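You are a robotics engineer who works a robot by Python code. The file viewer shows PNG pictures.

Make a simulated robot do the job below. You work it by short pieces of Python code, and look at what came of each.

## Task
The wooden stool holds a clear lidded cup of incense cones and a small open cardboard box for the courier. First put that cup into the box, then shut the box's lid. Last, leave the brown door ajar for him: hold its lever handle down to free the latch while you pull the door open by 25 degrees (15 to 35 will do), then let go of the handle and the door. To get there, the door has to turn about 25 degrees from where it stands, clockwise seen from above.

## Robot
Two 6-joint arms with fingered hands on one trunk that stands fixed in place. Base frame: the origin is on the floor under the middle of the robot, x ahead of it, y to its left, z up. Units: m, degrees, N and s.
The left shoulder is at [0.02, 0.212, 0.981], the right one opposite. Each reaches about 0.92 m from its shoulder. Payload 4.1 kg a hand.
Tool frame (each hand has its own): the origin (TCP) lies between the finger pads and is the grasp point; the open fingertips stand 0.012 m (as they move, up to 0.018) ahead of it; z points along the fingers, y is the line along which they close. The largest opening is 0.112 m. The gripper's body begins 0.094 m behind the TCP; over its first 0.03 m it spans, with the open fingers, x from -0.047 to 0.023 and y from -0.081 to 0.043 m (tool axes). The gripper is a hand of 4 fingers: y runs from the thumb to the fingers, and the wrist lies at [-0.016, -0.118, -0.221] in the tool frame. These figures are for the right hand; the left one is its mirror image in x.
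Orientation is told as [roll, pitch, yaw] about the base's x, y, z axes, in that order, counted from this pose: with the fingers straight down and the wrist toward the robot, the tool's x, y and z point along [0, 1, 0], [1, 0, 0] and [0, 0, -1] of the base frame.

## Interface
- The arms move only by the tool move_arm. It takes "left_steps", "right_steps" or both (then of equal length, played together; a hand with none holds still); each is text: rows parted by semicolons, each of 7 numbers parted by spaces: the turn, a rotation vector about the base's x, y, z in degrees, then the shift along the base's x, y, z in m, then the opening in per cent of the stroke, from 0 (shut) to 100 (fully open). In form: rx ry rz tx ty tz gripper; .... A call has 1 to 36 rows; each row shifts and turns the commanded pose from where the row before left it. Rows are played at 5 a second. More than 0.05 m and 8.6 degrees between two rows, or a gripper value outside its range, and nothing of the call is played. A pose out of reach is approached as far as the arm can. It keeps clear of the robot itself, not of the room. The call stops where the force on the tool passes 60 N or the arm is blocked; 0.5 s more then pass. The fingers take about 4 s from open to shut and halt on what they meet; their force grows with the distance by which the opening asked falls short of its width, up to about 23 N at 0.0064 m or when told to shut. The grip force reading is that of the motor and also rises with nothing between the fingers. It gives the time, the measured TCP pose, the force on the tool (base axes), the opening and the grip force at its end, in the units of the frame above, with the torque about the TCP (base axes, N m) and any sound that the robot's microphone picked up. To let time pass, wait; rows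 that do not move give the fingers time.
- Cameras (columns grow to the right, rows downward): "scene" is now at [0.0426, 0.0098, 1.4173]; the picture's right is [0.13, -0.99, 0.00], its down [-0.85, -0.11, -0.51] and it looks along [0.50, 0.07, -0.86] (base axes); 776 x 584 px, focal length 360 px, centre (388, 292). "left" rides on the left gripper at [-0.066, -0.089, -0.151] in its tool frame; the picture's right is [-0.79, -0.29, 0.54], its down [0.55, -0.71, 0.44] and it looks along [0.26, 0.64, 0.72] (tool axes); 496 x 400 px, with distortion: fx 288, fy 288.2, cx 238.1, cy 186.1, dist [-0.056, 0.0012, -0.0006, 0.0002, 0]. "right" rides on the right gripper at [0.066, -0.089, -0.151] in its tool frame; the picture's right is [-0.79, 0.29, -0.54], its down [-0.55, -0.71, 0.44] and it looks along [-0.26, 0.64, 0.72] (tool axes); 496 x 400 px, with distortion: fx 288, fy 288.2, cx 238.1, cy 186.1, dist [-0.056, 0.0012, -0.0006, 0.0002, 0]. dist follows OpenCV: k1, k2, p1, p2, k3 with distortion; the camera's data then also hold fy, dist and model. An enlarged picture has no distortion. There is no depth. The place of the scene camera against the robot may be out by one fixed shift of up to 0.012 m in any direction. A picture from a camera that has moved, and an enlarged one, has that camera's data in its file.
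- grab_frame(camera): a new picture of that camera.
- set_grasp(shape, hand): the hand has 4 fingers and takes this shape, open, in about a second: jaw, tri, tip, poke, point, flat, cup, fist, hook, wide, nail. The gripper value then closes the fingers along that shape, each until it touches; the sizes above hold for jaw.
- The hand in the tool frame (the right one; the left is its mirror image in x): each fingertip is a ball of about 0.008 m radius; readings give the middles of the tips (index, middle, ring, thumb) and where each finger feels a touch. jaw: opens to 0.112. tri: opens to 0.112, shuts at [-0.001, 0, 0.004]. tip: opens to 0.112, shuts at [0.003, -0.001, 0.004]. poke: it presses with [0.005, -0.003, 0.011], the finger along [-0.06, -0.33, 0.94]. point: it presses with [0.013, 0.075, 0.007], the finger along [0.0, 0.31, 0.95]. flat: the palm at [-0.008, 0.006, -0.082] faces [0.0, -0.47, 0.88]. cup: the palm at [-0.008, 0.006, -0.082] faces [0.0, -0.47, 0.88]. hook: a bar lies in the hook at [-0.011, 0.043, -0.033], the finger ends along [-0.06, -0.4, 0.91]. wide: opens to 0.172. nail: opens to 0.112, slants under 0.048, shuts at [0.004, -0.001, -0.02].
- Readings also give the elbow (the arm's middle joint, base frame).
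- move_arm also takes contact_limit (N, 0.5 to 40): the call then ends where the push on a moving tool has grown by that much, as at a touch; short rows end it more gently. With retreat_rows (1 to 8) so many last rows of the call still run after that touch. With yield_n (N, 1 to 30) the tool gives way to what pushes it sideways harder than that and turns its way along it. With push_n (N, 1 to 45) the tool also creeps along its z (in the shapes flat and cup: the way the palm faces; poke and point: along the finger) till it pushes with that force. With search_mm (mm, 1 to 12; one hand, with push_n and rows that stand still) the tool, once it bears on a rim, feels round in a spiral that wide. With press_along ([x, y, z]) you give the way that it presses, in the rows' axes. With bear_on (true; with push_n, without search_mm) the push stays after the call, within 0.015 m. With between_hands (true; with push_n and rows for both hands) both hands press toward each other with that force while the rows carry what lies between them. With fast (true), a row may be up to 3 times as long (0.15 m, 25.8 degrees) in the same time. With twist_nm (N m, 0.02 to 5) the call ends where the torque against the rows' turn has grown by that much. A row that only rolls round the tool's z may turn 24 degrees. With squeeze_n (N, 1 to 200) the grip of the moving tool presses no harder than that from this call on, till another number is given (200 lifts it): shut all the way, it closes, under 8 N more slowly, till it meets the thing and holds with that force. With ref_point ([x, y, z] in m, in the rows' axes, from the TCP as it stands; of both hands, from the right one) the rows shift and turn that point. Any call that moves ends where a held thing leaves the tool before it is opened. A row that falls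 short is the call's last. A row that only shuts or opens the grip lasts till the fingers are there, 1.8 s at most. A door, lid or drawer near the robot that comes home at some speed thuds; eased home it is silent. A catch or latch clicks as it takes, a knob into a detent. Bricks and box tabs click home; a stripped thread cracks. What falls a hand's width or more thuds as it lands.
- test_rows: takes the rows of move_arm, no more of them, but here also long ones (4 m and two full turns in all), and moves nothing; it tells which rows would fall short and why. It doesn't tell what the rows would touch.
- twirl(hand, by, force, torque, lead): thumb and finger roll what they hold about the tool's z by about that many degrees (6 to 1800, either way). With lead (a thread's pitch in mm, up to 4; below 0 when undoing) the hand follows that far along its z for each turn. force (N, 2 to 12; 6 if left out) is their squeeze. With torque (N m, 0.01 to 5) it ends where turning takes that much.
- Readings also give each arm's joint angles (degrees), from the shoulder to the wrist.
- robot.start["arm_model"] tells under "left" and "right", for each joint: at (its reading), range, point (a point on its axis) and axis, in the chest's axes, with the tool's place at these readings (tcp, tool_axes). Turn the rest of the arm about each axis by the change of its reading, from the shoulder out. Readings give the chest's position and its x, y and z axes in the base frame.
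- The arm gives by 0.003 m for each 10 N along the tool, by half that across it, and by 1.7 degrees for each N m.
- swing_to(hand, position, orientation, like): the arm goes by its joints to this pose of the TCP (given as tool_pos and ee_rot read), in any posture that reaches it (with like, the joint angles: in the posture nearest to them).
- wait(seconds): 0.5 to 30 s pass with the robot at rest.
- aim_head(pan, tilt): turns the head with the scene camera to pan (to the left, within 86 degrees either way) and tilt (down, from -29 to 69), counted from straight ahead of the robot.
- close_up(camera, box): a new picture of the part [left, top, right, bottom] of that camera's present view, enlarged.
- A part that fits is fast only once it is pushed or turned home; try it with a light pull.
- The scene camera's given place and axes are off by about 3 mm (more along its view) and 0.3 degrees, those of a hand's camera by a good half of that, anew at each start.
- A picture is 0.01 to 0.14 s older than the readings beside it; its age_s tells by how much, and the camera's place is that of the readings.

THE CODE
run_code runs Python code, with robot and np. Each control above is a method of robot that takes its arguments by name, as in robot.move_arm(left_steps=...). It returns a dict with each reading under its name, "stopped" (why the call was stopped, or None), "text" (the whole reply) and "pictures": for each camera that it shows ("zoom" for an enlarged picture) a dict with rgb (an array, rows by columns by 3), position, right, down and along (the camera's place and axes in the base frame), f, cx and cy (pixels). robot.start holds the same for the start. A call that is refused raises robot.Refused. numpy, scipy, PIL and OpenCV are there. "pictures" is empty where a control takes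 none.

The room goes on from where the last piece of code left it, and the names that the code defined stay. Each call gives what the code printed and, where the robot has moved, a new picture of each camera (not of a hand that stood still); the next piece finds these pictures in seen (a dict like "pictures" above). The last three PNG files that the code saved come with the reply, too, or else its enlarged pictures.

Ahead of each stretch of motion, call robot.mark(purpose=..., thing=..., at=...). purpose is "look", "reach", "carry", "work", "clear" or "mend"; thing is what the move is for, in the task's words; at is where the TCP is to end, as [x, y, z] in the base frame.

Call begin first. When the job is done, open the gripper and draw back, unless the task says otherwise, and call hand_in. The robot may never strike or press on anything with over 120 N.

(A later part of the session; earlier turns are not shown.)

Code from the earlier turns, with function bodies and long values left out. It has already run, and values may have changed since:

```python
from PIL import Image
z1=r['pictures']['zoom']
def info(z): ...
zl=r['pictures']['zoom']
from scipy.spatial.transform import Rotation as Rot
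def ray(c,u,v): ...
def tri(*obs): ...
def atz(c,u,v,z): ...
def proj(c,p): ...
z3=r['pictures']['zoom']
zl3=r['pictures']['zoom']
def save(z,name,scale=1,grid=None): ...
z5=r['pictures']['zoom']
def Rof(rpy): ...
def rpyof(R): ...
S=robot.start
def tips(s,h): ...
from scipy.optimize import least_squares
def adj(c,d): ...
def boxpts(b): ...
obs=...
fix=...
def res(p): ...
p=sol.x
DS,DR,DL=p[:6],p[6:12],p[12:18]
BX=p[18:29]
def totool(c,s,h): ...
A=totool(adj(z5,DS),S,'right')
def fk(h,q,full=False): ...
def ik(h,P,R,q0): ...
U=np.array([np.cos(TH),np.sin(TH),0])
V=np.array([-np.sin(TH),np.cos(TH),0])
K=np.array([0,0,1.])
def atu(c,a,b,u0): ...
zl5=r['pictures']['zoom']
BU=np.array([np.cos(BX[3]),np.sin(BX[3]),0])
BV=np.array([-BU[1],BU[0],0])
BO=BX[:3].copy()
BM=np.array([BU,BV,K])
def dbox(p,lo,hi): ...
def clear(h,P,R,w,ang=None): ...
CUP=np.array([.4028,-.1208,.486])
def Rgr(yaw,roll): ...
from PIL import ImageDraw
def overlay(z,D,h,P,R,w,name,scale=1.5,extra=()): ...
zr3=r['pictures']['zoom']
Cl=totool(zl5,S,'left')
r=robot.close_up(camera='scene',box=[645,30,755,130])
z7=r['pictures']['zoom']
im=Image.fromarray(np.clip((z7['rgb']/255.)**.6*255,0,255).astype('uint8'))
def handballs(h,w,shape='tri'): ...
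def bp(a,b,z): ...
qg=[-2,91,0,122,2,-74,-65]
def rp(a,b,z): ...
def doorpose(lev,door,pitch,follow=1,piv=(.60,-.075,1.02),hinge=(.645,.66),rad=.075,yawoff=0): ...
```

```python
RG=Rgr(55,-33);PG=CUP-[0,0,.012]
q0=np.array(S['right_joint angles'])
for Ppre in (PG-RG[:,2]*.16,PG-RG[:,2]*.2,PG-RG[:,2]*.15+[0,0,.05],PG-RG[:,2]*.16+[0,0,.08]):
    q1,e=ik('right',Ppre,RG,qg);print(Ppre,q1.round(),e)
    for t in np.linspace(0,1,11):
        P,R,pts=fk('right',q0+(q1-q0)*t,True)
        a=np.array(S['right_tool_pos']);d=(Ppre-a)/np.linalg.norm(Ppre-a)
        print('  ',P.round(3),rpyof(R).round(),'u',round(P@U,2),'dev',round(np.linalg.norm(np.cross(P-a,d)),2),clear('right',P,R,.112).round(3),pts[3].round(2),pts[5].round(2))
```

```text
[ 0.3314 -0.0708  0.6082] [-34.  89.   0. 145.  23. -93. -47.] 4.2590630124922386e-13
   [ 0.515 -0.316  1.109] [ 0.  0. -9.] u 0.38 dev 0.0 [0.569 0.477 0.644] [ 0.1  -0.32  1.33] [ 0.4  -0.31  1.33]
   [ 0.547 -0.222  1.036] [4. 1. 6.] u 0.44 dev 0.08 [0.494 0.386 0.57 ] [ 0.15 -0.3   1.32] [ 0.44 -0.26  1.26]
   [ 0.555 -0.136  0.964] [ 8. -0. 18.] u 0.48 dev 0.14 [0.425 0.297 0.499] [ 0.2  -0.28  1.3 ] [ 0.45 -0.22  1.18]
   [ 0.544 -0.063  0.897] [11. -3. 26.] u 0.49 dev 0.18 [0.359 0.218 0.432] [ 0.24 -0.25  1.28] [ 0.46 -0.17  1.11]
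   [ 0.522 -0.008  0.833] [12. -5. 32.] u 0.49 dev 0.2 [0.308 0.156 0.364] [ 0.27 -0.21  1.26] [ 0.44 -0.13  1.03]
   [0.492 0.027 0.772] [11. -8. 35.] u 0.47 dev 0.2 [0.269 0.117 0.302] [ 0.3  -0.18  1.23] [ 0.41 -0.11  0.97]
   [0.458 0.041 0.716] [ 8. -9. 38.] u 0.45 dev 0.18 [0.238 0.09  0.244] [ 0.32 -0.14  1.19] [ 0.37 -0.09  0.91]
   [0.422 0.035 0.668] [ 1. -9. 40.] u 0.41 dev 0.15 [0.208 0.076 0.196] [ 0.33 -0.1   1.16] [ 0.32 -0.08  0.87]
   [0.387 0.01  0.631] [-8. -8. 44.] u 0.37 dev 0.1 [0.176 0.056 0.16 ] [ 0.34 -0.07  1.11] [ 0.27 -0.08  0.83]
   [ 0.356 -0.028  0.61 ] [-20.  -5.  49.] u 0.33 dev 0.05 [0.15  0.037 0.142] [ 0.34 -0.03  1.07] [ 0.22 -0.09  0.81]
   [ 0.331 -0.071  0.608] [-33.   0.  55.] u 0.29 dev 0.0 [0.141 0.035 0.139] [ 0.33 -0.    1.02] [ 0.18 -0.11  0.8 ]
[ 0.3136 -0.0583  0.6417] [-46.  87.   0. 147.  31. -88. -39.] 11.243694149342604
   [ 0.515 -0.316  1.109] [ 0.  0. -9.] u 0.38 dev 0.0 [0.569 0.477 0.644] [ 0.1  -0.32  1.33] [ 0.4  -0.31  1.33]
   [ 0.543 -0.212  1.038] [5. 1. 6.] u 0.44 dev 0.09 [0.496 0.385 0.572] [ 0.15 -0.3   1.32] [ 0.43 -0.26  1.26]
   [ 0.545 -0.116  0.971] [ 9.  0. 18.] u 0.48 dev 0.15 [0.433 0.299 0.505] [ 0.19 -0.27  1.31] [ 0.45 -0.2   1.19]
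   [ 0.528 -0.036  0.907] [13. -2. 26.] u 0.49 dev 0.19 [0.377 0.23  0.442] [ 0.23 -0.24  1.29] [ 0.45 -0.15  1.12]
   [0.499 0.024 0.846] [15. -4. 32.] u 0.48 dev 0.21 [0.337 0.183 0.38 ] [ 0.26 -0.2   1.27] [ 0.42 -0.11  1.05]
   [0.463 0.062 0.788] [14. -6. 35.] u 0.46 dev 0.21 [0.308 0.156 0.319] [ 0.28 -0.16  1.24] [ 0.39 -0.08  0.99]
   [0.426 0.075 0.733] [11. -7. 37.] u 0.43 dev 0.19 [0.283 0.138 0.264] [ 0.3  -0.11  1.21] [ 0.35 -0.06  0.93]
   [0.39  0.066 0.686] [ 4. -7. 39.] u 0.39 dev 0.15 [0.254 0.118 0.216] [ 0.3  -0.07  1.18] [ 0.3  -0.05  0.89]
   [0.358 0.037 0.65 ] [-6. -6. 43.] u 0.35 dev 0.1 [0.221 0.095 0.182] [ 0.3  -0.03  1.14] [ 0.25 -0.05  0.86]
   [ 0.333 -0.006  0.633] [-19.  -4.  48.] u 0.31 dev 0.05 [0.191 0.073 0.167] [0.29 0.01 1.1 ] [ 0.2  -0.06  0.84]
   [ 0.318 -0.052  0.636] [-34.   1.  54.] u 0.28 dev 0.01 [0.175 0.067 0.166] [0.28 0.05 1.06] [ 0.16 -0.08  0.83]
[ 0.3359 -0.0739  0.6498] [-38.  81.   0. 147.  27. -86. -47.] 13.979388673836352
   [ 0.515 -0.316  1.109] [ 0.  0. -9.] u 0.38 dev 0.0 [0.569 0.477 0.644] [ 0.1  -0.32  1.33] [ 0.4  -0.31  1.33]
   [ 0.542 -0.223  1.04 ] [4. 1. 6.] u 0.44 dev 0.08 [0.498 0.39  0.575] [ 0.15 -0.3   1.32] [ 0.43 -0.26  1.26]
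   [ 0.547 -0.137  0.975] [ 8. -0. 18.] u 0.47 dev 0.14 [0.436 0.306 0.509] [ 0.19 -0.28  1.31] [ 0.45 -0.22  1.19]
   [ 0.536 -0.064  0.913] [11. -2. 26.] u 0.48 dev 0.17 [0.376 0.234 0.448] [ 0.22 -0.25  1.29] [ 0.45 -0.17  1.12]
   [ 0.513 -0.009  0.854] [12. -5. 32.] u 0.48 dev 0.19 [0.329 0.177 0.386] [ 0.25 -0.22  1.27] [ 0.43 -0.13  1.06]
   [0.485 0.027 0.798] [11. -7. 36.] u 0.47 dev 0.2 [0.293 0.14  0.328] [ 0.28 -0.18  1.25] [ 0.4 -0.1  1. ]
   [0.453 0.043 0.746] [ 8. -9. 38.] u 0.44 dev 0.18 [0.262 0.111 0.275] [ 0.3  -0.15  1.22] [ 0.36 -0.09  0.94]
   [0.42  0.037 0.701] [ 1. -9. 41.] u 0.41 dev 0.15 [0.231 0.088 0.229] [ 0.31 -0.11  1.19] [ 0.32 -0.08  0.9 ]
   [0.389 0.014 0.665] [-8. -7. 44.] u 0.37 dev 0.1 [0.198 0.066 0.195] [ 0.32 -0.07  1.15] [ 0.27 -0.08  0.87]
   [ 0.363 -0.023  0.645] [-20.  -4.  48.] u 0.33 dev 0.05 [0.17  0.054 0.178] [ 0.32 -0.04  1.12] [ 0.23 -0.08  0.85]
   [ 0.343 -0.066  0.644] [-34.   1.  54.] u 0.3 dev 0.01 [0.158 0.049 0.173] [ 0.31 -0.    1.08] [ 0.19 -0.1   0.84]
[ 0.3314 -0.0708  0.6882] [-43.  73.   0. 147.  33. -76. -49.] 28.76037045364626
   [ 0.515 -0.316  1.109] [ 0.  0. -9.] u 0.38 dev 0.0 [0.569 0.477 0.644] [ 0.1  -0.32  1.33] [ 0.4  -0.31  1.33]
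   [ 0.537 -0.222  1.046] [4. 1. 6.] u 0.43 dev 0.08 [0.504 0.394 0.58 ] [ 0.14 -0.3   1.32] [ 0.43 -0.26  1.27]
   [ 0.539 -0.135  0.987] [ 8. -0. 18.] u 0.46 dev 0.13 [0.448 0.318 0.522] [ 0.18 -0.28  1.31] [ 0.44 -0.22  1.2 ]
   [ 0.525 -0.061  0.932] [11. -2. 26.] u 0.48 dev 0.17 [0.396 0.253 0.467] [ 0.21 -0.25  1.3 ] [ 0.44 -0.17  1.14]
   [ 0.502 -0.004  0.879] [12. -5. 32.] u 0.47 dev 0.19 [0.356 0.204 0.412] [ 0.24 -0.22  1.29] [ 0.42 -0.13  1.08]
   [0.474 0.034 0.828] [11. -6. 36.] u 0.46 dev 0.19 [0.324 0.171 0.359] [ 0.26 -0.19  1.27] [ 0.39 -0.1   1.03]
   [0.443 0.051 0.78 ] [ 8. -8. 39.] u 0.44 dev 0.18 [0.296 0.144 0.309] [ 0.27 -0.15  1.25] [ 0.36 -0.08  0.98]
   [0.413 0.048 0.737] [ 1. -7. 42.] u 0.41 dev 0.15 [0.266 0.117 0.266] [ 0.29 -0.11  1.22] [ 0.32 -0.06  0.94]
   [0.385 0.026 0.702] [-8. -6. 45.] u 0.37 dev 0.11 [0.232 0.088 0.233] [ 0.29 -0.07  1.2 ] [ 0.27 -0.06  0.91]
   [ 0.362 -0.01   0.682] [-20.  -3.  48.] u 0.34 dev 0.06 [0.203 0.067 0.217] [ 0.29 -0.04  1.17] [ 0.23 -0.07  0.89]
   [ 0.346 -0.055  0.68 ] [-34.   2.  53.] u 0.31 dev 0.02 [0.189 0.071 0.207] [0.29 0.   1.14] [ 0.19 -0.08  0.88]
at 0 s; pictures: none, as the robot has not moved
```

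```python
from scipy.interpolate import CubicSpline, PchipInterpolator
from scipy.spatial.transform import Slerp
def spline(way,n,ease=True):
    # way: list of (P,R,grip%) ; returns n+1 poses
    Ps=np.array([w[0] for w in way]);Rs=Rot.from_matrix([w[1] for w in way]);G=[w[2] for w in way]
    d=np.linalg.norm(np.diff(Ps,axis=0),axis=1)+.15*(Rs[1:]*Rs[:-1].inv()).magnitude()+1e-6
    s=np.r_[0,np.cumsum(d)]/d.sum();t=np.linspace(0,1,n+1)
    if ease: t=.5*t+.5*(3*t*t-2*t**3)
    rv=(Rs*Rs[0].inv()).as_rotvec()
    f=PchipInterpolator(s,np.c_[Ps@BM.T,rv,G])(t)
    return [(x[:3]@BM,(Rot.from_rotvec(x[3:6])*Rs[0]).as_matrix(),x[6]) for x in f]
def rows(poses):
    out=[]
    for a,b in zip(poses[:-1],poses[1:]):
        rv=np.degrees(Rot.from_matrix(b[1]@a[1].T).as_rotvec());d=b[0]-a[0]
        out.append('%.3f %.3f %.3f %.5f %.5f %.5f %.1f'%(*rv,*d,np.clip(b[2],0,100)))
    return '; '.join(out)
def check(h,poses,q,w=None):
    for P,R,g in poses:
        q,e=ik(h,P,R,q);pts=fk(h,q,True)[2]
        print(P.round(3),(BM@(P-BO)).round(3),rpyof(R).round(),clear(h,P,R,w or g*.00112).round(3),q.round(),round(e,1),pts[5].round(2))
    return q
Ppre=np.array([.385,-.025,.60]);Rpre=Rof([-12,-4,48]);q1,e=ik('right',Ppre,Rpre,qg)
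q=check('right',[(*fk('right',q0+(q1-q0)*t),100) for t in np.linspace(0,1,9)],q0);print()
q=check('right',spline([(Ppre,Rpre,100),(PG-RG[:,2]*.05+[0,0,.005],Rgr(54,-30),84),(PG,RG,84)],8),q1);print()
RP=Rgr(64,-33);zc=PG[2]
q=check('right',spline([(PG,RG,0),(bp(-.012,.064,zc+.015),RG,0),(bp(-.064,.035,zc+.04),Rgr(58,-33),0),(bp(-.066,-.04,zc+.085),Rgr(62,-33),0),(bp(0,-.08,zc+.105),RP,0),(bp(.08,-.077,zc+.09),RP,0)],16),q,.067)
```

```text
[ 0.515 -0.316  1.109] [ 0.053 -0.164  0.58 ] [ 0.  0. -9.] [0.569 0.477 0.644] [-11.   7.   0.  98. -40.  46.  34.] 0.0 [ 0.4  -0.31  1.33]
[ 0.548 -0.23   1.031] [ 0.113 -0.094  0.502] [3. 1. 6.] [0.489 0.385 0.565] [-12.  16.   0. 103. -34.  33.  25.] 0.0 [ 0.44 -0.27  1.25]
[ 0.557 -0.151  0.955] [ 0.148 -0.022  0.426] [ 6.  0. 19.] [0.417 0.292 0.489] [-14.  24.   0. 108. -28.  19.  16.] 0.0 [ 0.46 -0.23  1.17]
[ 0.549 -0.084  0.881] [0.162 0.043 0.353] [ 8. -2. 28.] [0.342 0.206 0.417] [-16.  33.   0. 112. -22.   5.   6.] 0.0 [ 0.46 -0.19  1.09]
[ 0.528 -0.034  0.812] [0.159 0.097 0.284] [ 9. -4. 34.] [0.281 0.132 0.345] [-17.  41.   0. 117. -16.  -9.  -3.] 0.0 [ 0.45 -0.15  1.02]
[ 0.498 -0.003  0.748] [0.142 0.137 0.219] [ 8. -6. 38.] [0.232 0.079 0.279] [-19.  50.   0. 121. -10. -23. -12.] 0.0 [ 0.42 -0.13  0.95]
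[0.463 0.009 0.689] [0.112 0.159 0.16 ] [ 4. -7. 41.] [0.195 0.046 0.219] [-20.  58.   0. 126.  -4. -37. -22.] 0.0 [ 0.37 -0.11  0.89]
[0.425 0.001 0.638] [0.073 0.165 0.11 ] [-3. -7. 44.] [0.162 0.036 0.169] [-22.  67.   0. 131.   2. -51. -31.] 0.0 [ 0.33 -0.1   0.85]
[ 0.385 -0.025  0.6  ] [0.027 0.154 0.071] [-12.  -4.  48.] [0.134 0.025 0.133] [-23.  75.   0. 135.   8. -65. -40.] 0.0 [ 0.27 -0.1   0.81]

[ 0.385 -0.025  0.6  ] [0.027 0.154 0.071] [-12.  -4.  48.] [0.134 0.025 0.133] [-23.  75.   0. 135.   8. -65. -40.] 0.0 [ 0.27 -0.1   0.81]
[ 0.38  -0.037  0.594] [0.019 0.144 0.065] [-15.  -3.  49.] [0.124 0.019 0.128] [-23.  77.   0. 136.   9. -68. -44.] 0.0 [ 0.26 -0.11  0.8 ]
[ 0.376 -0.053  0.583] [0.009 0.13  0.055] [-19.  -2.  50.] [0.111 0.012 0.119] [-22.  80.   0. 137.  10. -73. -48.] 0.0 [ 0.25 -0.12  0.79]
[ 0.374 -0.069  0.569] [0.002 0.115 0.04 ] [-23.  -1.  52.] [0.095 0.012 0.102] [-19.  83.   0. 137.  10. -77. -53.] 0.0 [ 0.24 -0.12  0.78]
[ 0.375 -0.085  0.55 ] [-0.002  0.1    0.021] [-26.  -1.  53.] [0.078 0.014 0.082] [-16.  86.   0. 135.  10. -81. -58.] 0.0 [ 0.24 -0.13  0.76]
[ 0.379 -0.099  0.53 ] [-0.004  0.086  0.001] [-29.  -0.  54.] [0.064 0.01  0.061] [-12.  89.   0. 133.   8. -83. -63.] 0.0 [ 0.23 -0.14  0.73]
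[ 0.384 -0.111  0.51 ] [-0.002  0.073 -0.019] [-31.   0.  54.] [0.054 0.014 0.041] [ -8.  92.   0. 130.   5. -84. -68.] 0.0 [ 0.23 -0.15  0.71]
[ 0.394 -0.117  0.489] [ 0.005  0.064 -0.039] [-32.   0.  55.] [0.041 0.017 0.02 ] [ -4.  93.   0. 126.   3. -83. -71.] 0.0 [ 0.24 -0.15  0.69]
[ 0.403 -0.121  0.474] [ 0.012  0.057 -0.055] [-33.   0.  55.] [0.032 0.017 0.005] [ -2.  95.   0. 122.   1. -82. -74.] 0.0 [ 0.25 -0.16  0.67]

[ 0.403 -0.121  0.474] [ 0.012  0.057 -0.055] [-33.   0.  55.] [0.03  0.017 0.005] [ -2.  95.   0. 122.   1. -82. -74.] 0.0 [ 0.25 -0.16  0.67]
[ 0.39  -0.12   0.481] [ 0.001  0.062 -0.047] [-33.   0.  55.] [0.038 0.023 0.012] [ -3.  95.   0. 125.   2. -85. -73.] 0.0 [ 0.24 -0.16  0.68]
[ 0.377 -0.123  0.49 ] [-0.013  0.064 -0.039] [-33.   0.  55.] [0.046 0.026 0.02 ] [ -3.  95.   0. 128.   2. -88. -73.] 0.0 [ 0.22 -0.16  0.68]
[ 0.361 -0.133  0.497] [-0.032  0.06  -0.032] [-33.   0.  55.] [0.053 0.025 0.028] [ -1.  95.   0. 132.   0. -92. -74.] 0.0 [ 0.21 -0.17  0.69]
[ 0.345 -0.149  0.505] [-0.052  0.05  -0.024] [-33.   0.  57.] [0.058 0.032 0.035] [  4.  94.   0. 137.  -4. -95. -79.] 0.0 [ 0.19 -0.19  0.7 ]
[ 0.338 -0.166  0.513] [-0.064  0.036 -0.016] [-33.   0.  58.] [0.05  0.039 0.044] [ 10.  92.   0. 140.  -9. -95. -85.] 0.0 [ 0.18 -0.21  0.71]
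[ 0.343 -0.183  0.525] [-0.065  0.019 -0.004] [-33.  -0.  59.] [0.036 0.03  0.056] [ 14.  87.   0. 142. -12. -91. -88.] 0.0 [ 0.19 -0.23  0.72]
[ 0.35  -0.206  0.539] [-0.066 -0.005  0.011] [-33.   0.  60.] [0.025 0.019 0.07 ] [ 19.  82.   0. 144. -16. -86. -92.] 0.0 [ 0.2  -0.26  0.73]
[ 0.358 -0.228  0.553] [-0.066 -0.029  0.024] [-33.   0.  61.] [0.03  0.028 0.083] [ 23.  76.   0. 145. -20. -80. -94.] 0.0 [ 0.21 -0.28  0.75]
[ 0.366 -0.245  0.563] [-0.064 -0.047  0.034] [-33.   0.  62.] [0.037 0.039 0.093] [ 26.  72.   0. 145. -22. -75. -94.] 0.0 [ 0.22 -0.3   0.76]
[ 0.39  -0.255  0.572] [-0.045 -0.065  0.043] [-33.   0.  63.] [0.031 0.041 0.102] [ 25.  68.   0. 142. -23. -68. -91.] 0.0 [ 0.24 -0.31  0.77]
[ 0.419 -0.257  0.578] [-0.018 -0.077  0.049] [-33.   0.  64.] [0.032 0.05  0.108] [ 23.  65.   0. 138. -23. -62. -88.] 0.0 [ 0.27 -0.32  0.77]
[ 0.443 -0.252  0.579] [ 0.006 -0.08   0.05 ] [-33.   0.  64.] [0.041 0.053 0.109] [ 21.  65.   0. 134. -22. -59. -85.] 0.0 [ 0.3  -0.31  0.77]
[ 0.463 -0.245  0.577] [ 0.028 -0.08   0.048] [-33.   0.  64.] [0.039 0.052 0.108] [ 18.  65.   0. 131. -21. -57. -83.] 0.0 [ 0.32 -0.3   0.77]
[ 0.482 -0.238  0.573] [ 0.048 -0.079  0.045] [-33.   0.  64.] [0.038 0.05  0.104] [ 16.  66.   0. 127. -20. -54. -81.] 0.0 [ 0.33 -0.3   0.77]
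[ 0.498 -0.231  0.569] [ 0.066 -0.078  0.04 ] [-33.   0.  64.] [0.041 0.046 0.099] [ 15.  67.   0. 124. -20. -52. -80.] 0.0 [ 0.35 -0.29  0.76]
[ 0.511 -0.225  0.564] [ 0.08  -0.077  0.035] [-33.   0.  64.] [0.037 0.043 0.095] [ 14.  68.   0. 121. -19. -50. -79.] 0.0 [ 0.36 -0.28  0.76]
at 0 s; pictures: none, as the robot has not moved
```

```python
Ppre=np.array([.378,-.018,.592]);Rpre=Rof([-14,-3,48]);q1,e=ik('right',Ppre,Rpre,qg);print(q1,e)
robot.mark(purpose='reach',thing='clear lidded cup of incense cones',at=PG.round(4).tolist())
r=robot.set_grasp(shape='tri',hand='right');print(r['right_fingertips'])
r=robot.swing_to(hand='right',position=Ppre.tolist(),orientation=[-14,-3,48],like=q1.round(1).tolist());print(r['text']);last=r
```

```text
[-26.7007  77.8875   0.     134.1877  12.1846 -66.232  -40.4537] 4.059032261369681e-13
[[0.012, 0.0633, 0.0043], [-0.0102, 0.064, 0.0037], [-0.0263, -0.0181, -0.0372], [0.0003, -0.0643, 0.0023]]
time_s: 4.0
left_tool_pos: [0.4544, 0.0922, 1.1062]
left_ee_rot: [-0.1, -0.1, -8.9]
left_ft_force: [-1.2, 0.9, -0.7]
left_torque: [-0.03, 0.0, 0.0]
left_gripper_width: 0.1115
left_finger_force: 0.0
left_shape: jaw
left_fingertips: [[-0.0121, 0.0632, 0.0044], [0.0111, 0.0643, 0.0039], [0.0341, 0.0643, 0.0], [0.0003, -0.064, 0.0021]]
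left_joint angles: [-38.5, 8.3, 0.0, 110.9, -45.1, 46.5, 50.6]
left_elbow: [0.0886, 0.2863, 1.3405]
right_tool_pos: [0.3779, -0.0174, 0.5921]
right_ee_rot: [-14.1, -3.2, 48.1]
right_ft_force: [0.2, 0.0, 0.1]
right_torque: [0.02, 0.01, 0.0]
right_gripper_width: 0.1118
right_finger_force: 0.1
right_shape: tri
right_fingertips: [[0.012, 0.0633, 0.0043], [-0.0102, 0.064, 0.0037], [-0.0272, -0.0207, -0.0453], [0.0003, -0.0643, 0.0023]]
right_joint angles: [-27.0, 78.1, 0.0, 134.3, 12.4, -66.7, -40.4]
right_elbow: [0.3517, -0.0688, 1.0762]
chest position: [-0.0002, 0.0007, 0.9807]
chest axes: [[1.0, 0.0, 0.0], [0.0, 1.0, 0.0001], [0.0, -0.0001, 1.0]]
head pan, tilt: [7.6, 59.6]
at 4 s; pictures: scene, right
```

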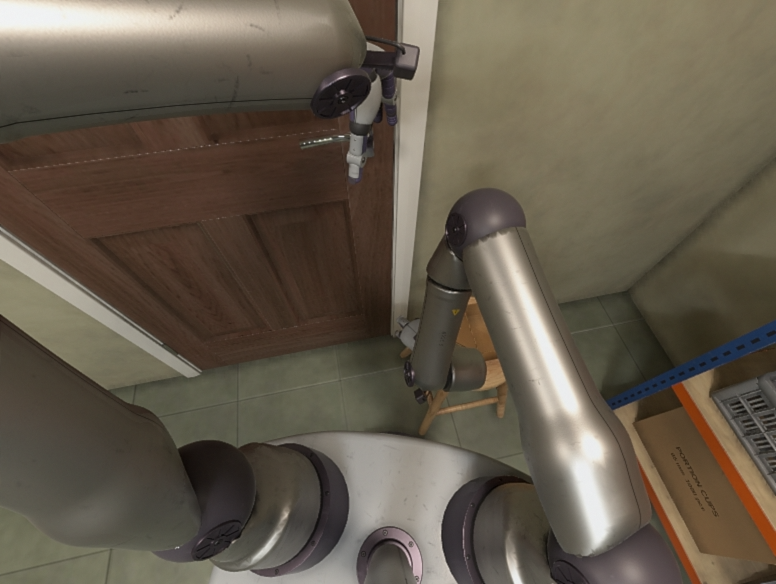

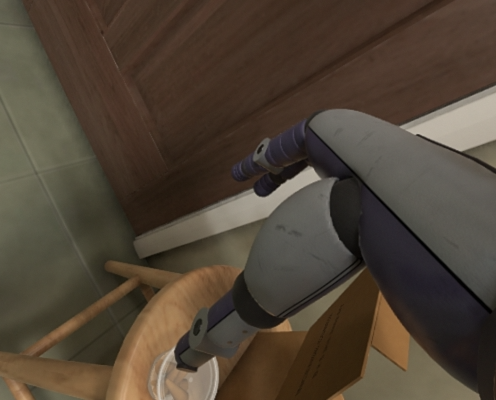

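```python
def drawpts(z,D,pts,name,scale=2,lines=()):
    c=adj(z,D);im=Image.fromarray(z['rgb']).resize((int(z['rgb'].shape[1]*scale),int(z['rgb'].shape[0]*scale)),Image.LANCZOS);d=ImageDraw.Draw(im)
    for p in pts:
        u,v=proj(c,p)*scale;d.ellipse([u-2,v-2,u+2,v+2],outline='cyan')
    im.save(name)
Z6=np.zeros(6)
def cupring(C=None,r=.0335):
    C=CUP if C is None else C
    return [C]+[C+r*np.array([np.cos(a),np.sin(a),0]) for a in np.linspace(0,2*np.pi,24,endpoint=False)]
r=robot.close_up(camera='right',box=[130,310,240,400]); y1=r['pictures']['zoom'];drawpts(y1,Z6,cupring(),'a.png')
r=robot.close_up(camera='right',box=[220,250,420,400]); y2=r['pictures']['zoom'];drawpts(y2,Z6,list(boxpts(BX).values()),'b.png')
r=robot.close_up(camera='scene',box=[370,280,540,420]); y3=r['pictures']['zoom'];save(y3,'c.png')
```

```text
at 4 s; pictures: a.png, b.png, c.png
```

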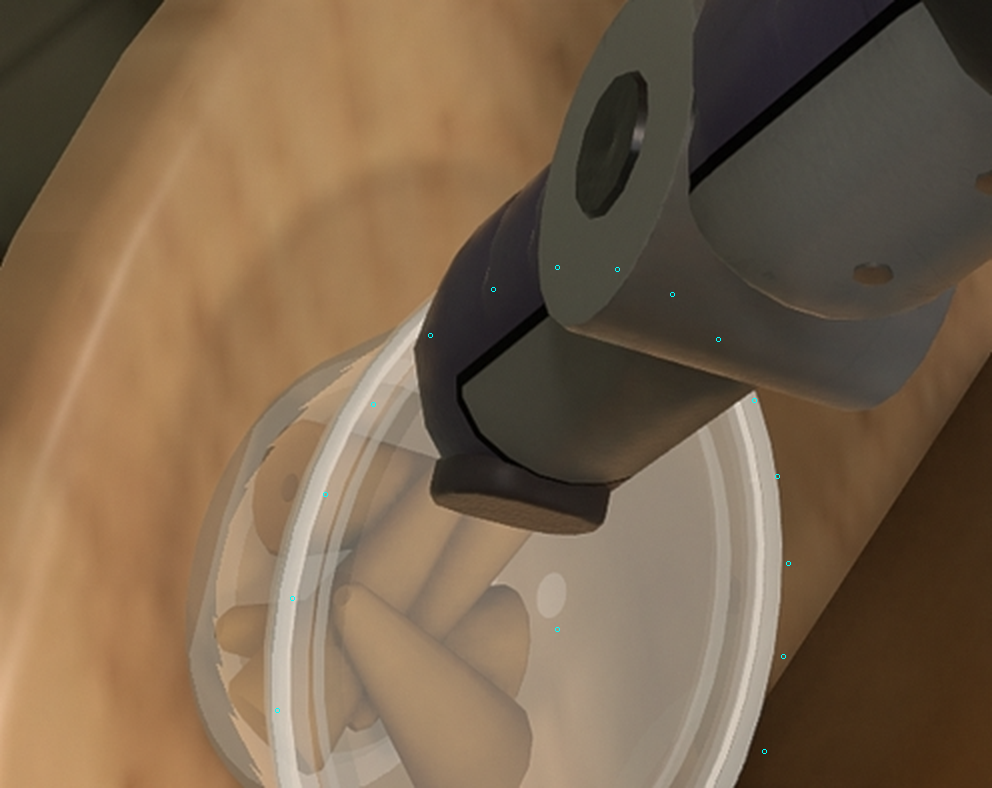

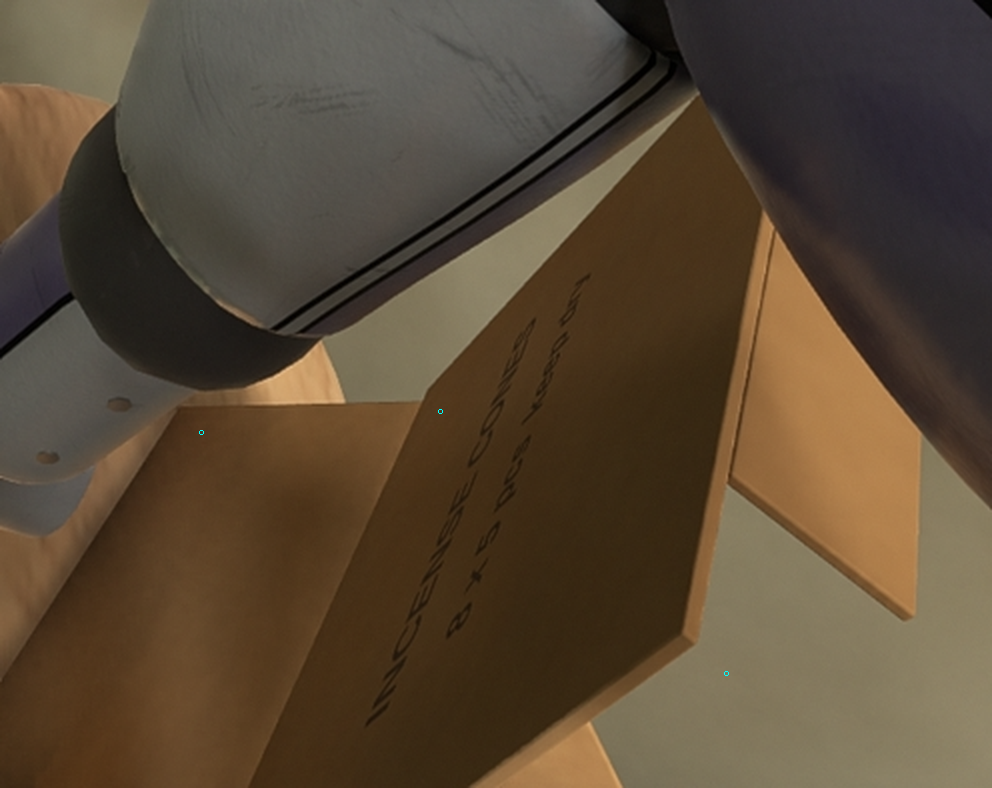

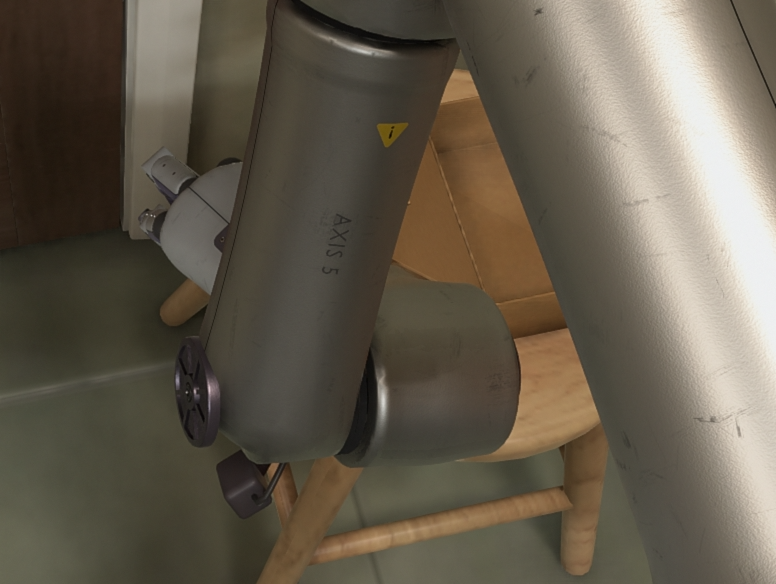

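```python
r=robot.close_up(camera='left',box=[300,160,496,400]); y4=r['pictures']['zoom'];save(y4,'d.png',2)
```

```text
at 4 s; pictures: d.png
```

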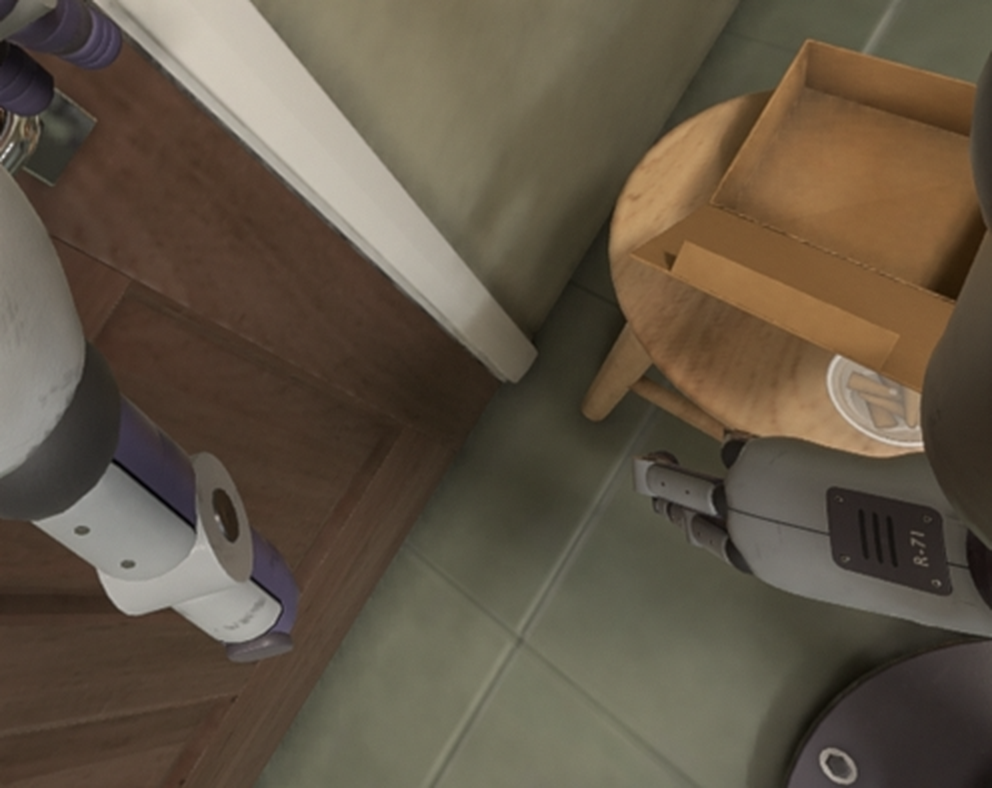

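```python
_bp=boxpts
def boxpts2(b):
    P=_bp(b);P['fhb']=P['fh']-K*b[6];return P
obs2=obs+[('n',y2,'fhb',89,203.5),('n',y2,'ln',345,318.5)]
rim=[('s',z3,u,v) for u,v in[(213,322),(320,219),(452,340),(342,449),(245,250),(410,255),(425,410),(250,412)]]+[('l',zl3,u,v) for u,v in[(251,195),(270,148),(290,272),(360,318),(430,330),(490,315)]]+[('n',y1,u/2,v/2) for u,v in[(420,307),(345,400),(290,530),(268,680),(276,785),(756,392),(782,550),(770,690),(738,785)]]
def res2(p):
    D=dict(s=p[0:6],r=p[6:12],l=p[12:18],n=p[31:37]);P=boxpts2(p[18:29]);out=[]
    for k,c,n,u,v in obs2: out+=list((proj(adj(c,D[k]),P[n])-[u,v])/(3 if k=='n' else 1.5))
    for k,c,X,u,v in fix: out+=list((proj(adj(c,D[k]),X)-[u,v])/5)
    F=np.array([p[29],p[30],0])
    out+=list((proj(adj(z1,D['s']),F)-[26,281])/2)+list((proj(adj(zl,D['l']),F)-[151,277])/2)
    for k,c,u,v in rim: out.append((np.linalg.norm(atz(adj(c,D[k]),u,v,p[39])[:2]-p[37:39])-p[40])/.0005)
    for k,c,u,v in(('s',z3,331,331),('l',zl3,383,221),('n',y1,276,297.5)): out+=list((proj(adj(c,D[k]),[p[37],p[38],p[41]])-[u,v])/2)
    out+=list(p[0:3]/.008)+list(p[3:6]/np.radians(.3))+list(p[6:9]/.002)+list(p[9:12]/np.radians(.2))+list(p[12:15]/.002)+list(p[15:18]/np.radians(.2))+[p[27],p[28]]+list(p[31:34]/.002)+list(p[34:37]/np.radians(.2))
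    return np.array(out)
sol=least_squares(res2,np.r_[p[:31],np.zeros(6),CUP,.0335,.484],x_scale='jac');p2=sol.x
sd=np.sqrt(np.diag(np.linalg.inv(sol.jac.T@sol.jac)))
print(sol.cost,sol.fun.round(1));print(p2[:6],p2[6:12],p2[12:18],p2[31:37]);print(p2[18:29],np.degrees(p2[[21,25]]),sd[18:27]);print(p2[37:],sd[37:])
```

```text
17.70910897605654 [ 0.   0.7 -0.   0.8  0.5  0.6 -0.1  0.  -0.  -0.6 -0.5 -0.3 -0.6  0.4  0.   0.2 -0.2  0.8 -1.3  0.1  0.5  0.   0.4 -0.4  0.6 -0.3 -0.6  0.   0.9
  0.6 -0.1 -0.6 -1.  -0.9  0.1 -0.9 -0.2 -0.1 -0.4 -0.2  0.  -0.2  1.2 -0.5  0.5  0.2  0.2 -0.1  0.6 -0.5  0.5 -0.2 -0.1 -0.5 -0.   0.8 -0.6 -0.1
  0.1 -0.8  0.6 -0.   0.1  0.1  0.2 -0.1 -0.1  0.3 -0.7  0.   0.1  0.7 -1.2 -0.5 -1.2  1.   0.4  0.1 -1.5 -0.4 -0.2  0.1 -0.2  0.6  0.7  0.4  0.1
 -0.  -0.   1.2  0.5  0.3  0.1  1.4 -0.5 -0.3  0.4 -0.3  0.2  1.   0.4 -0.3  0.2 -0.  -0.3  0.3 -0.6  0.2 -0.5  0.2  0.3  0.4  0.8 -0.3  0.2 -0.
 -0.  -0.  -1.2  0.2  0.3  0.2 -0.2]
[-0.0024  0.0017  0.0083  0.0023 -0.0013  0.0013] [-0.0001 -0.0006  0.0006 -0.0022  0.0006 -0.0018] [ 0.0003  0.0005  0.0009  0.0026 -0.0011  0.0007] [-0.     -0.0025  0.0004  0.001   0.0007 -0.0008]
[ 0.4106 -0.1787  0.5268  0.3385  0.1453  0.1456  0.0772  2.1768  0.1523 -0.     -0.    ] [ 19.3936 124.7209] [0.0012 0.0012 0.0028 0.0024 0.0006 0.0006 0.001  0.0043 0.0015]
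[ 0.4025 -0.1199  0.4862  0.0336  0.4863] [0.0014 0.0011 0.0029 0.0002 0.003 ]
at 4 s; pictures: none, as the robot has not moved
```

```python
DS,DR,DL=p2[:6],p2[6:12],p2[12:18];BX=p2[18:29].copy();BX[1]+=.001;BO=BX[:3].copy()
CUP=np.array([.4025,-.119,.486])
RG=Rgr(55,-35);PG=np.array([.4060,-.1215,.474])
def cur(h,s=None):
    s=s or last;return np.array(s[h+'_tool_pos']),Rof(s[h+'_ee_rot'])
Pc,Rc=Ppre,Rpre
ps=spline([(Pc,Rc,100),(PG-RG[:,2]*.06+[0,0,.002],Rgr(54,-32),84),(PG,RG,84)],10)
q=check('right',ps,last['right_joint angles'])
def cupclear(P,R,w):
    B=handballs('right',w);p=B[:,:3]@R.T+P-CUP
    dr=np.linalg.norm(p[:,:2],axis=1)-.0336
    return (np.hypot(np.maximum(dr,0),np.maximum(p[:,2],0))-B[:,3]).min()
print([round(cupclear(P,R,g*.00112),3) for P,R,g in ps])
print(robot.test_rows(right_steps=rows(ps))['text'])
```

```text
[ 0.378 -0.018  0.592] [0.022 0.161 0.065] [-14.  -3.  48.] [0.139 0.035 0.129] [-27.  78.   0. 134.  12. -66. -40.] 0.0 [ 0.26 -0.09  0.8 ]
[ 0.374 -0.028  0.589] [0.016 0.153 0.062] [-16.  -3.  49.] [0.132 0.03  0.126] [-26.  79.   0. 135.  13. -69. -43.] 0.0 [ 0.26 -0.09  0.8 ]
[ 0.371 -0.041  0.583] [0.008 0.142 0.056] [-19.  -2.  50.] [0.122 0.023 0.12 ] [-25.  81.   0. 136.  14. -73. -46.] 0.0 [ 0.25 -0.1   0.79]
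[ 0.369 -0.055  0.574] [0.002 0.129 0.047] [-23.  -1.  51.] [0.109 0.02  0.11 ] [-24.  83.   0. 136.  14. -77. -49.] 0.0 [ 0.24 -0.11  0.78]
[ 0.37  -0.069  0.562] [-0.002  0.116  0.035] [-26.  -1.  52.] [0.095 0.019 0.097] [-21.  86.   0. 136.  13. -81. -54.] 0.0 [ 0.23 -0.11  0.77]
[ 0.372 -0.083  0.549] [-0.005  0.102  0.022] [-29.  -0.  53.] [0.081 0.018 0.083] [-18.  89.   0. 135.  12. -84. -58.] 0.0 [ 0.23 -0.12  0.75]
[ 0.376 -0.095  0.534] [-0.006  0.089  0.007] [-31.  -0.  54.] [0.069 0.016 0.067] [-14.  91.   0. 133.  10. -86. -63.] 0.0 [ 0.22 -0.13  0.73]
[ 0.38  -0.106  0.518] [-0.005  0.078 -0.008] [-33.   0.  54.] [0.059 0.017 0.051] [-10.  92.   0. 131.   8. -87. -67.] 0.0 [ 0.23 -0.14  0.71]
[ 0.389 -0.114  0.502] [ 0.001  0.068 -0.025] [-34.   0.  55.] [0.048 0.017 0.034] [ -7.  94.   0. 128.   5. -87. -70.] 0.0 [ 0.23 -0.15  0.69]
[ 0.398 -0.118  0.486] [ 0.008  0.06  -0.041] [-35.   0.  55.] [0.037 0.018 0.019] [ -4.  95.   0. 124.   3. -85. -73.] 0.0 [ 0.24 -0.15  0.68]
[ 0.406 -0.121  0.474] [ 0.014  0.055 -0.053] [-35.   0.  55.] [0.029 0.017 0.007] [ -2.  96.   0. 122.   2. -83. -75.] 0.0 [ 0.25 -0.15  0.66]
[np.float64(0.105), np.float64(0.101), np.float64(0.094), np.float64(0.085), np.float64(0.073), np.float64(0.06), np.float64(0.046), np.float64(0.028), np.float64(0.014), np.float64(0.007), np.float64(0.003)]
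every row is in reach
right fingertips at the last pose, as now bent (base frame): [[0.436, -0.066, 0.464], [0.452, -0.076, 0.477], [0.391, -0.137, 0.526], [0.37, -0.175, 0.472]]
at 4 s; pictures: scene
```

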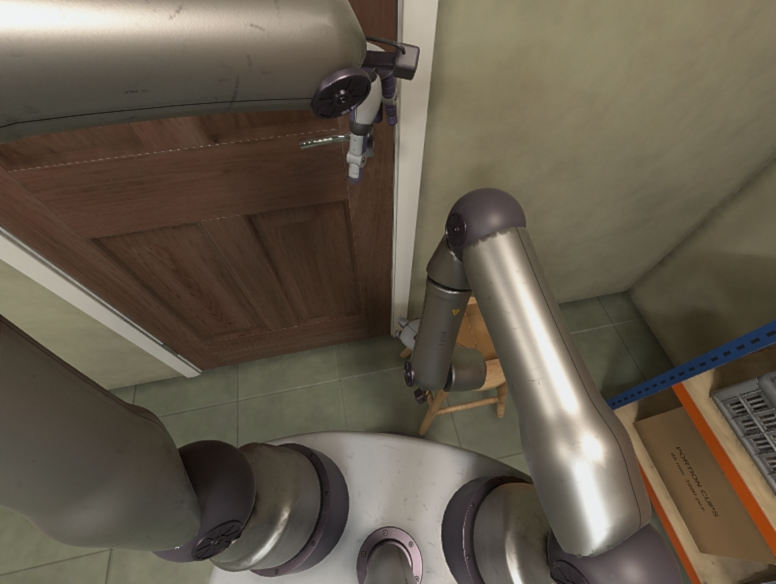

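```python
PG=np.array([.4055,-.1212,.4755])
ps=spline([(Pc,Rc,100),(PG-RG[:,2]*.06+[0,0,.002],Rgr(54,-32),87),(PG,RG,87)],11)
def brief(r,h):
    print('t',r['time_s'],'stopped',r['stopped'])
    for k in('tool_pos','ee_rot','ft_force','torque','gripper_width','finger_force','fingertips','joint angles'): print(' ',k,r.get(h+'_'+k))
    for l in r['text'].split('\n'):
        if not any(l.startswith(x+'_'+k) for x in('left','right') for k in('tool_pos','ee_rot','ft_force','torque','gripper_width','finger_force','fingertips','joint angles','elbow','shape')) and not l.startswith(('chest','head','time_s')): print('  |',l)
last=robot.move_arm(right_steps=rows(ps));brief(last,'right')
r=robot.close_up(camera='right',box=[110,130,350,370]); y5=r['pictures']['zoom'];drawpts(y5,Z6,cupring(),'a.png')
r=robot.close_up(camera='left',box=[400,200,496,330]); y6=r['pictures']['zoom'];drawpts(y6,DL,cupring()+list(boxpts(BX).values()),'b.png')
```

```text
t 6.6 stopped None
  tool_pos [0.4057, -0.1203, 0.475]
  ee_rot [-35.0, 0.0, 55.0]
  ft_force [0.5, -0.3, 0.8]
  torque [0.01, 0.02, 0.0]
  gripper_width 0.0977
  finger_force 0.0
  fingertips [[0.0109, 0.0564, 0.0036], [-0.0112, 0.0562, 0.0039], [-0.0272, -0.0204, -0.0456], [-0.0001, -0.0564, 0.0032]]
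  joint angles [-2.8, 95.8, 0.0, 121.8, 2.5, -83.8, -74.1]
  | right joints allow a turn about the tool's z of: [270.0, -60.0]
at 7 s; pictures: scene, right, a.png, b.png
```

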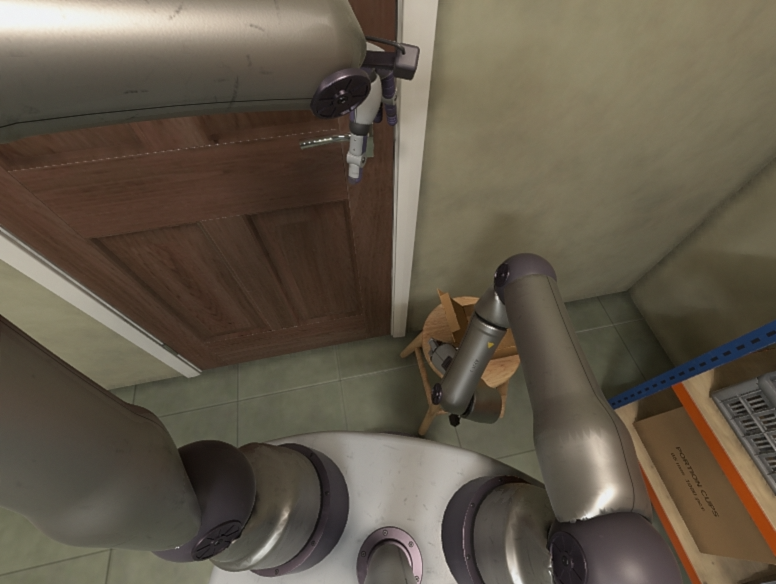

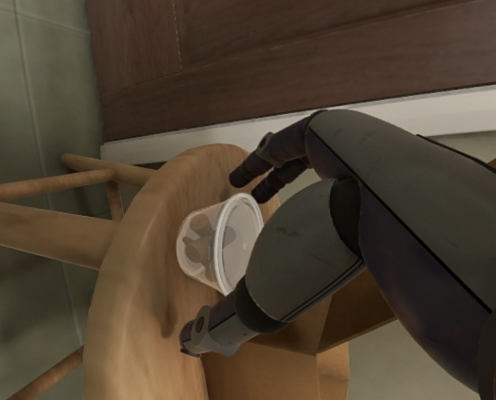

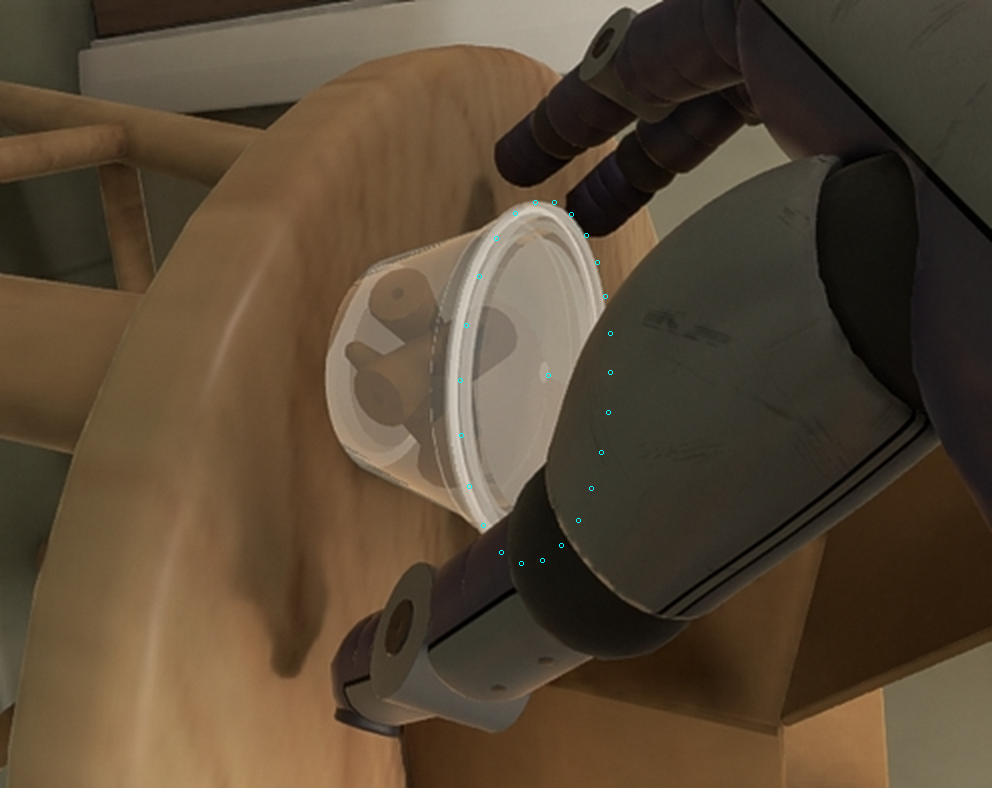

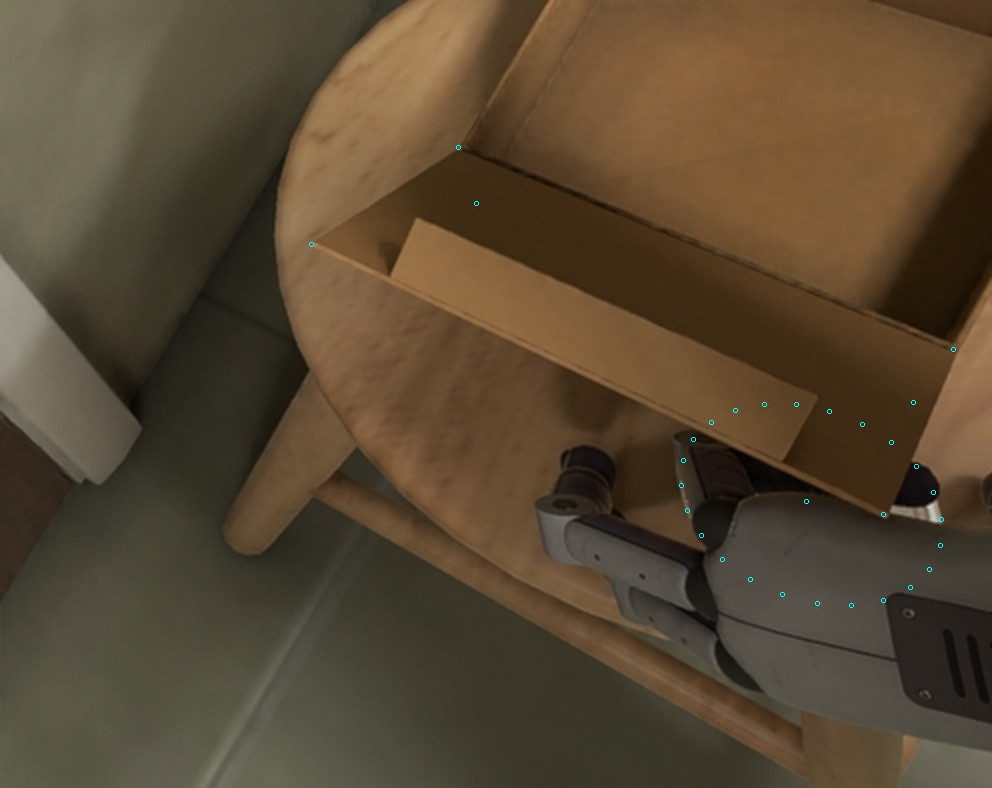

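```python
last=robot.move_arm(right_steps='0 0 0 0 0 0 0',squeeze_n=5);brief(last,'right')
r=robot.close_up(camera='right',box=[110,130,350,370]); y5=r['pictures']['zoom'];drawpts(y5,Z6,cupring(),'a.png')
```

```text
t 9.1 stopped None
  tool_pos [0.4056, -0.1202, 0.4754]
  ee_rot [-35.0, -0.1, 55.0]
  ft_force [-0.4, 0.3, 0.4]
  torque [0.03, 0.01, 0.02]
  gripper_width 0.0514
  finger_force 5.7
  fingertips [[0.0082, 0.0296, 0.0039], [-0.0111, 0.0318, 0.0046], [-0.0278, -0.0242, -0.0531], [-0.0003, -0.0386, 0.0038]]
  joint angles [-2.8, 95.8, 0.0, 121.9, 2.5, -83.8, -74.1]
  | left_mean force: [0.18, 0.07, -0.07]
  | right_mean force: [0.0, -0.06, -0.03]
  | right_touch: [[0.0068, 0.0255, -0.0022], [-0.0099, 0.0272, 0.0023], -, [-0.0014, -0.0341, -0.0043]]
  | right joints allow a turn about the tool's z of: [270.0, -60.0]
at 9 s; pictures: scene, right, a.png
```

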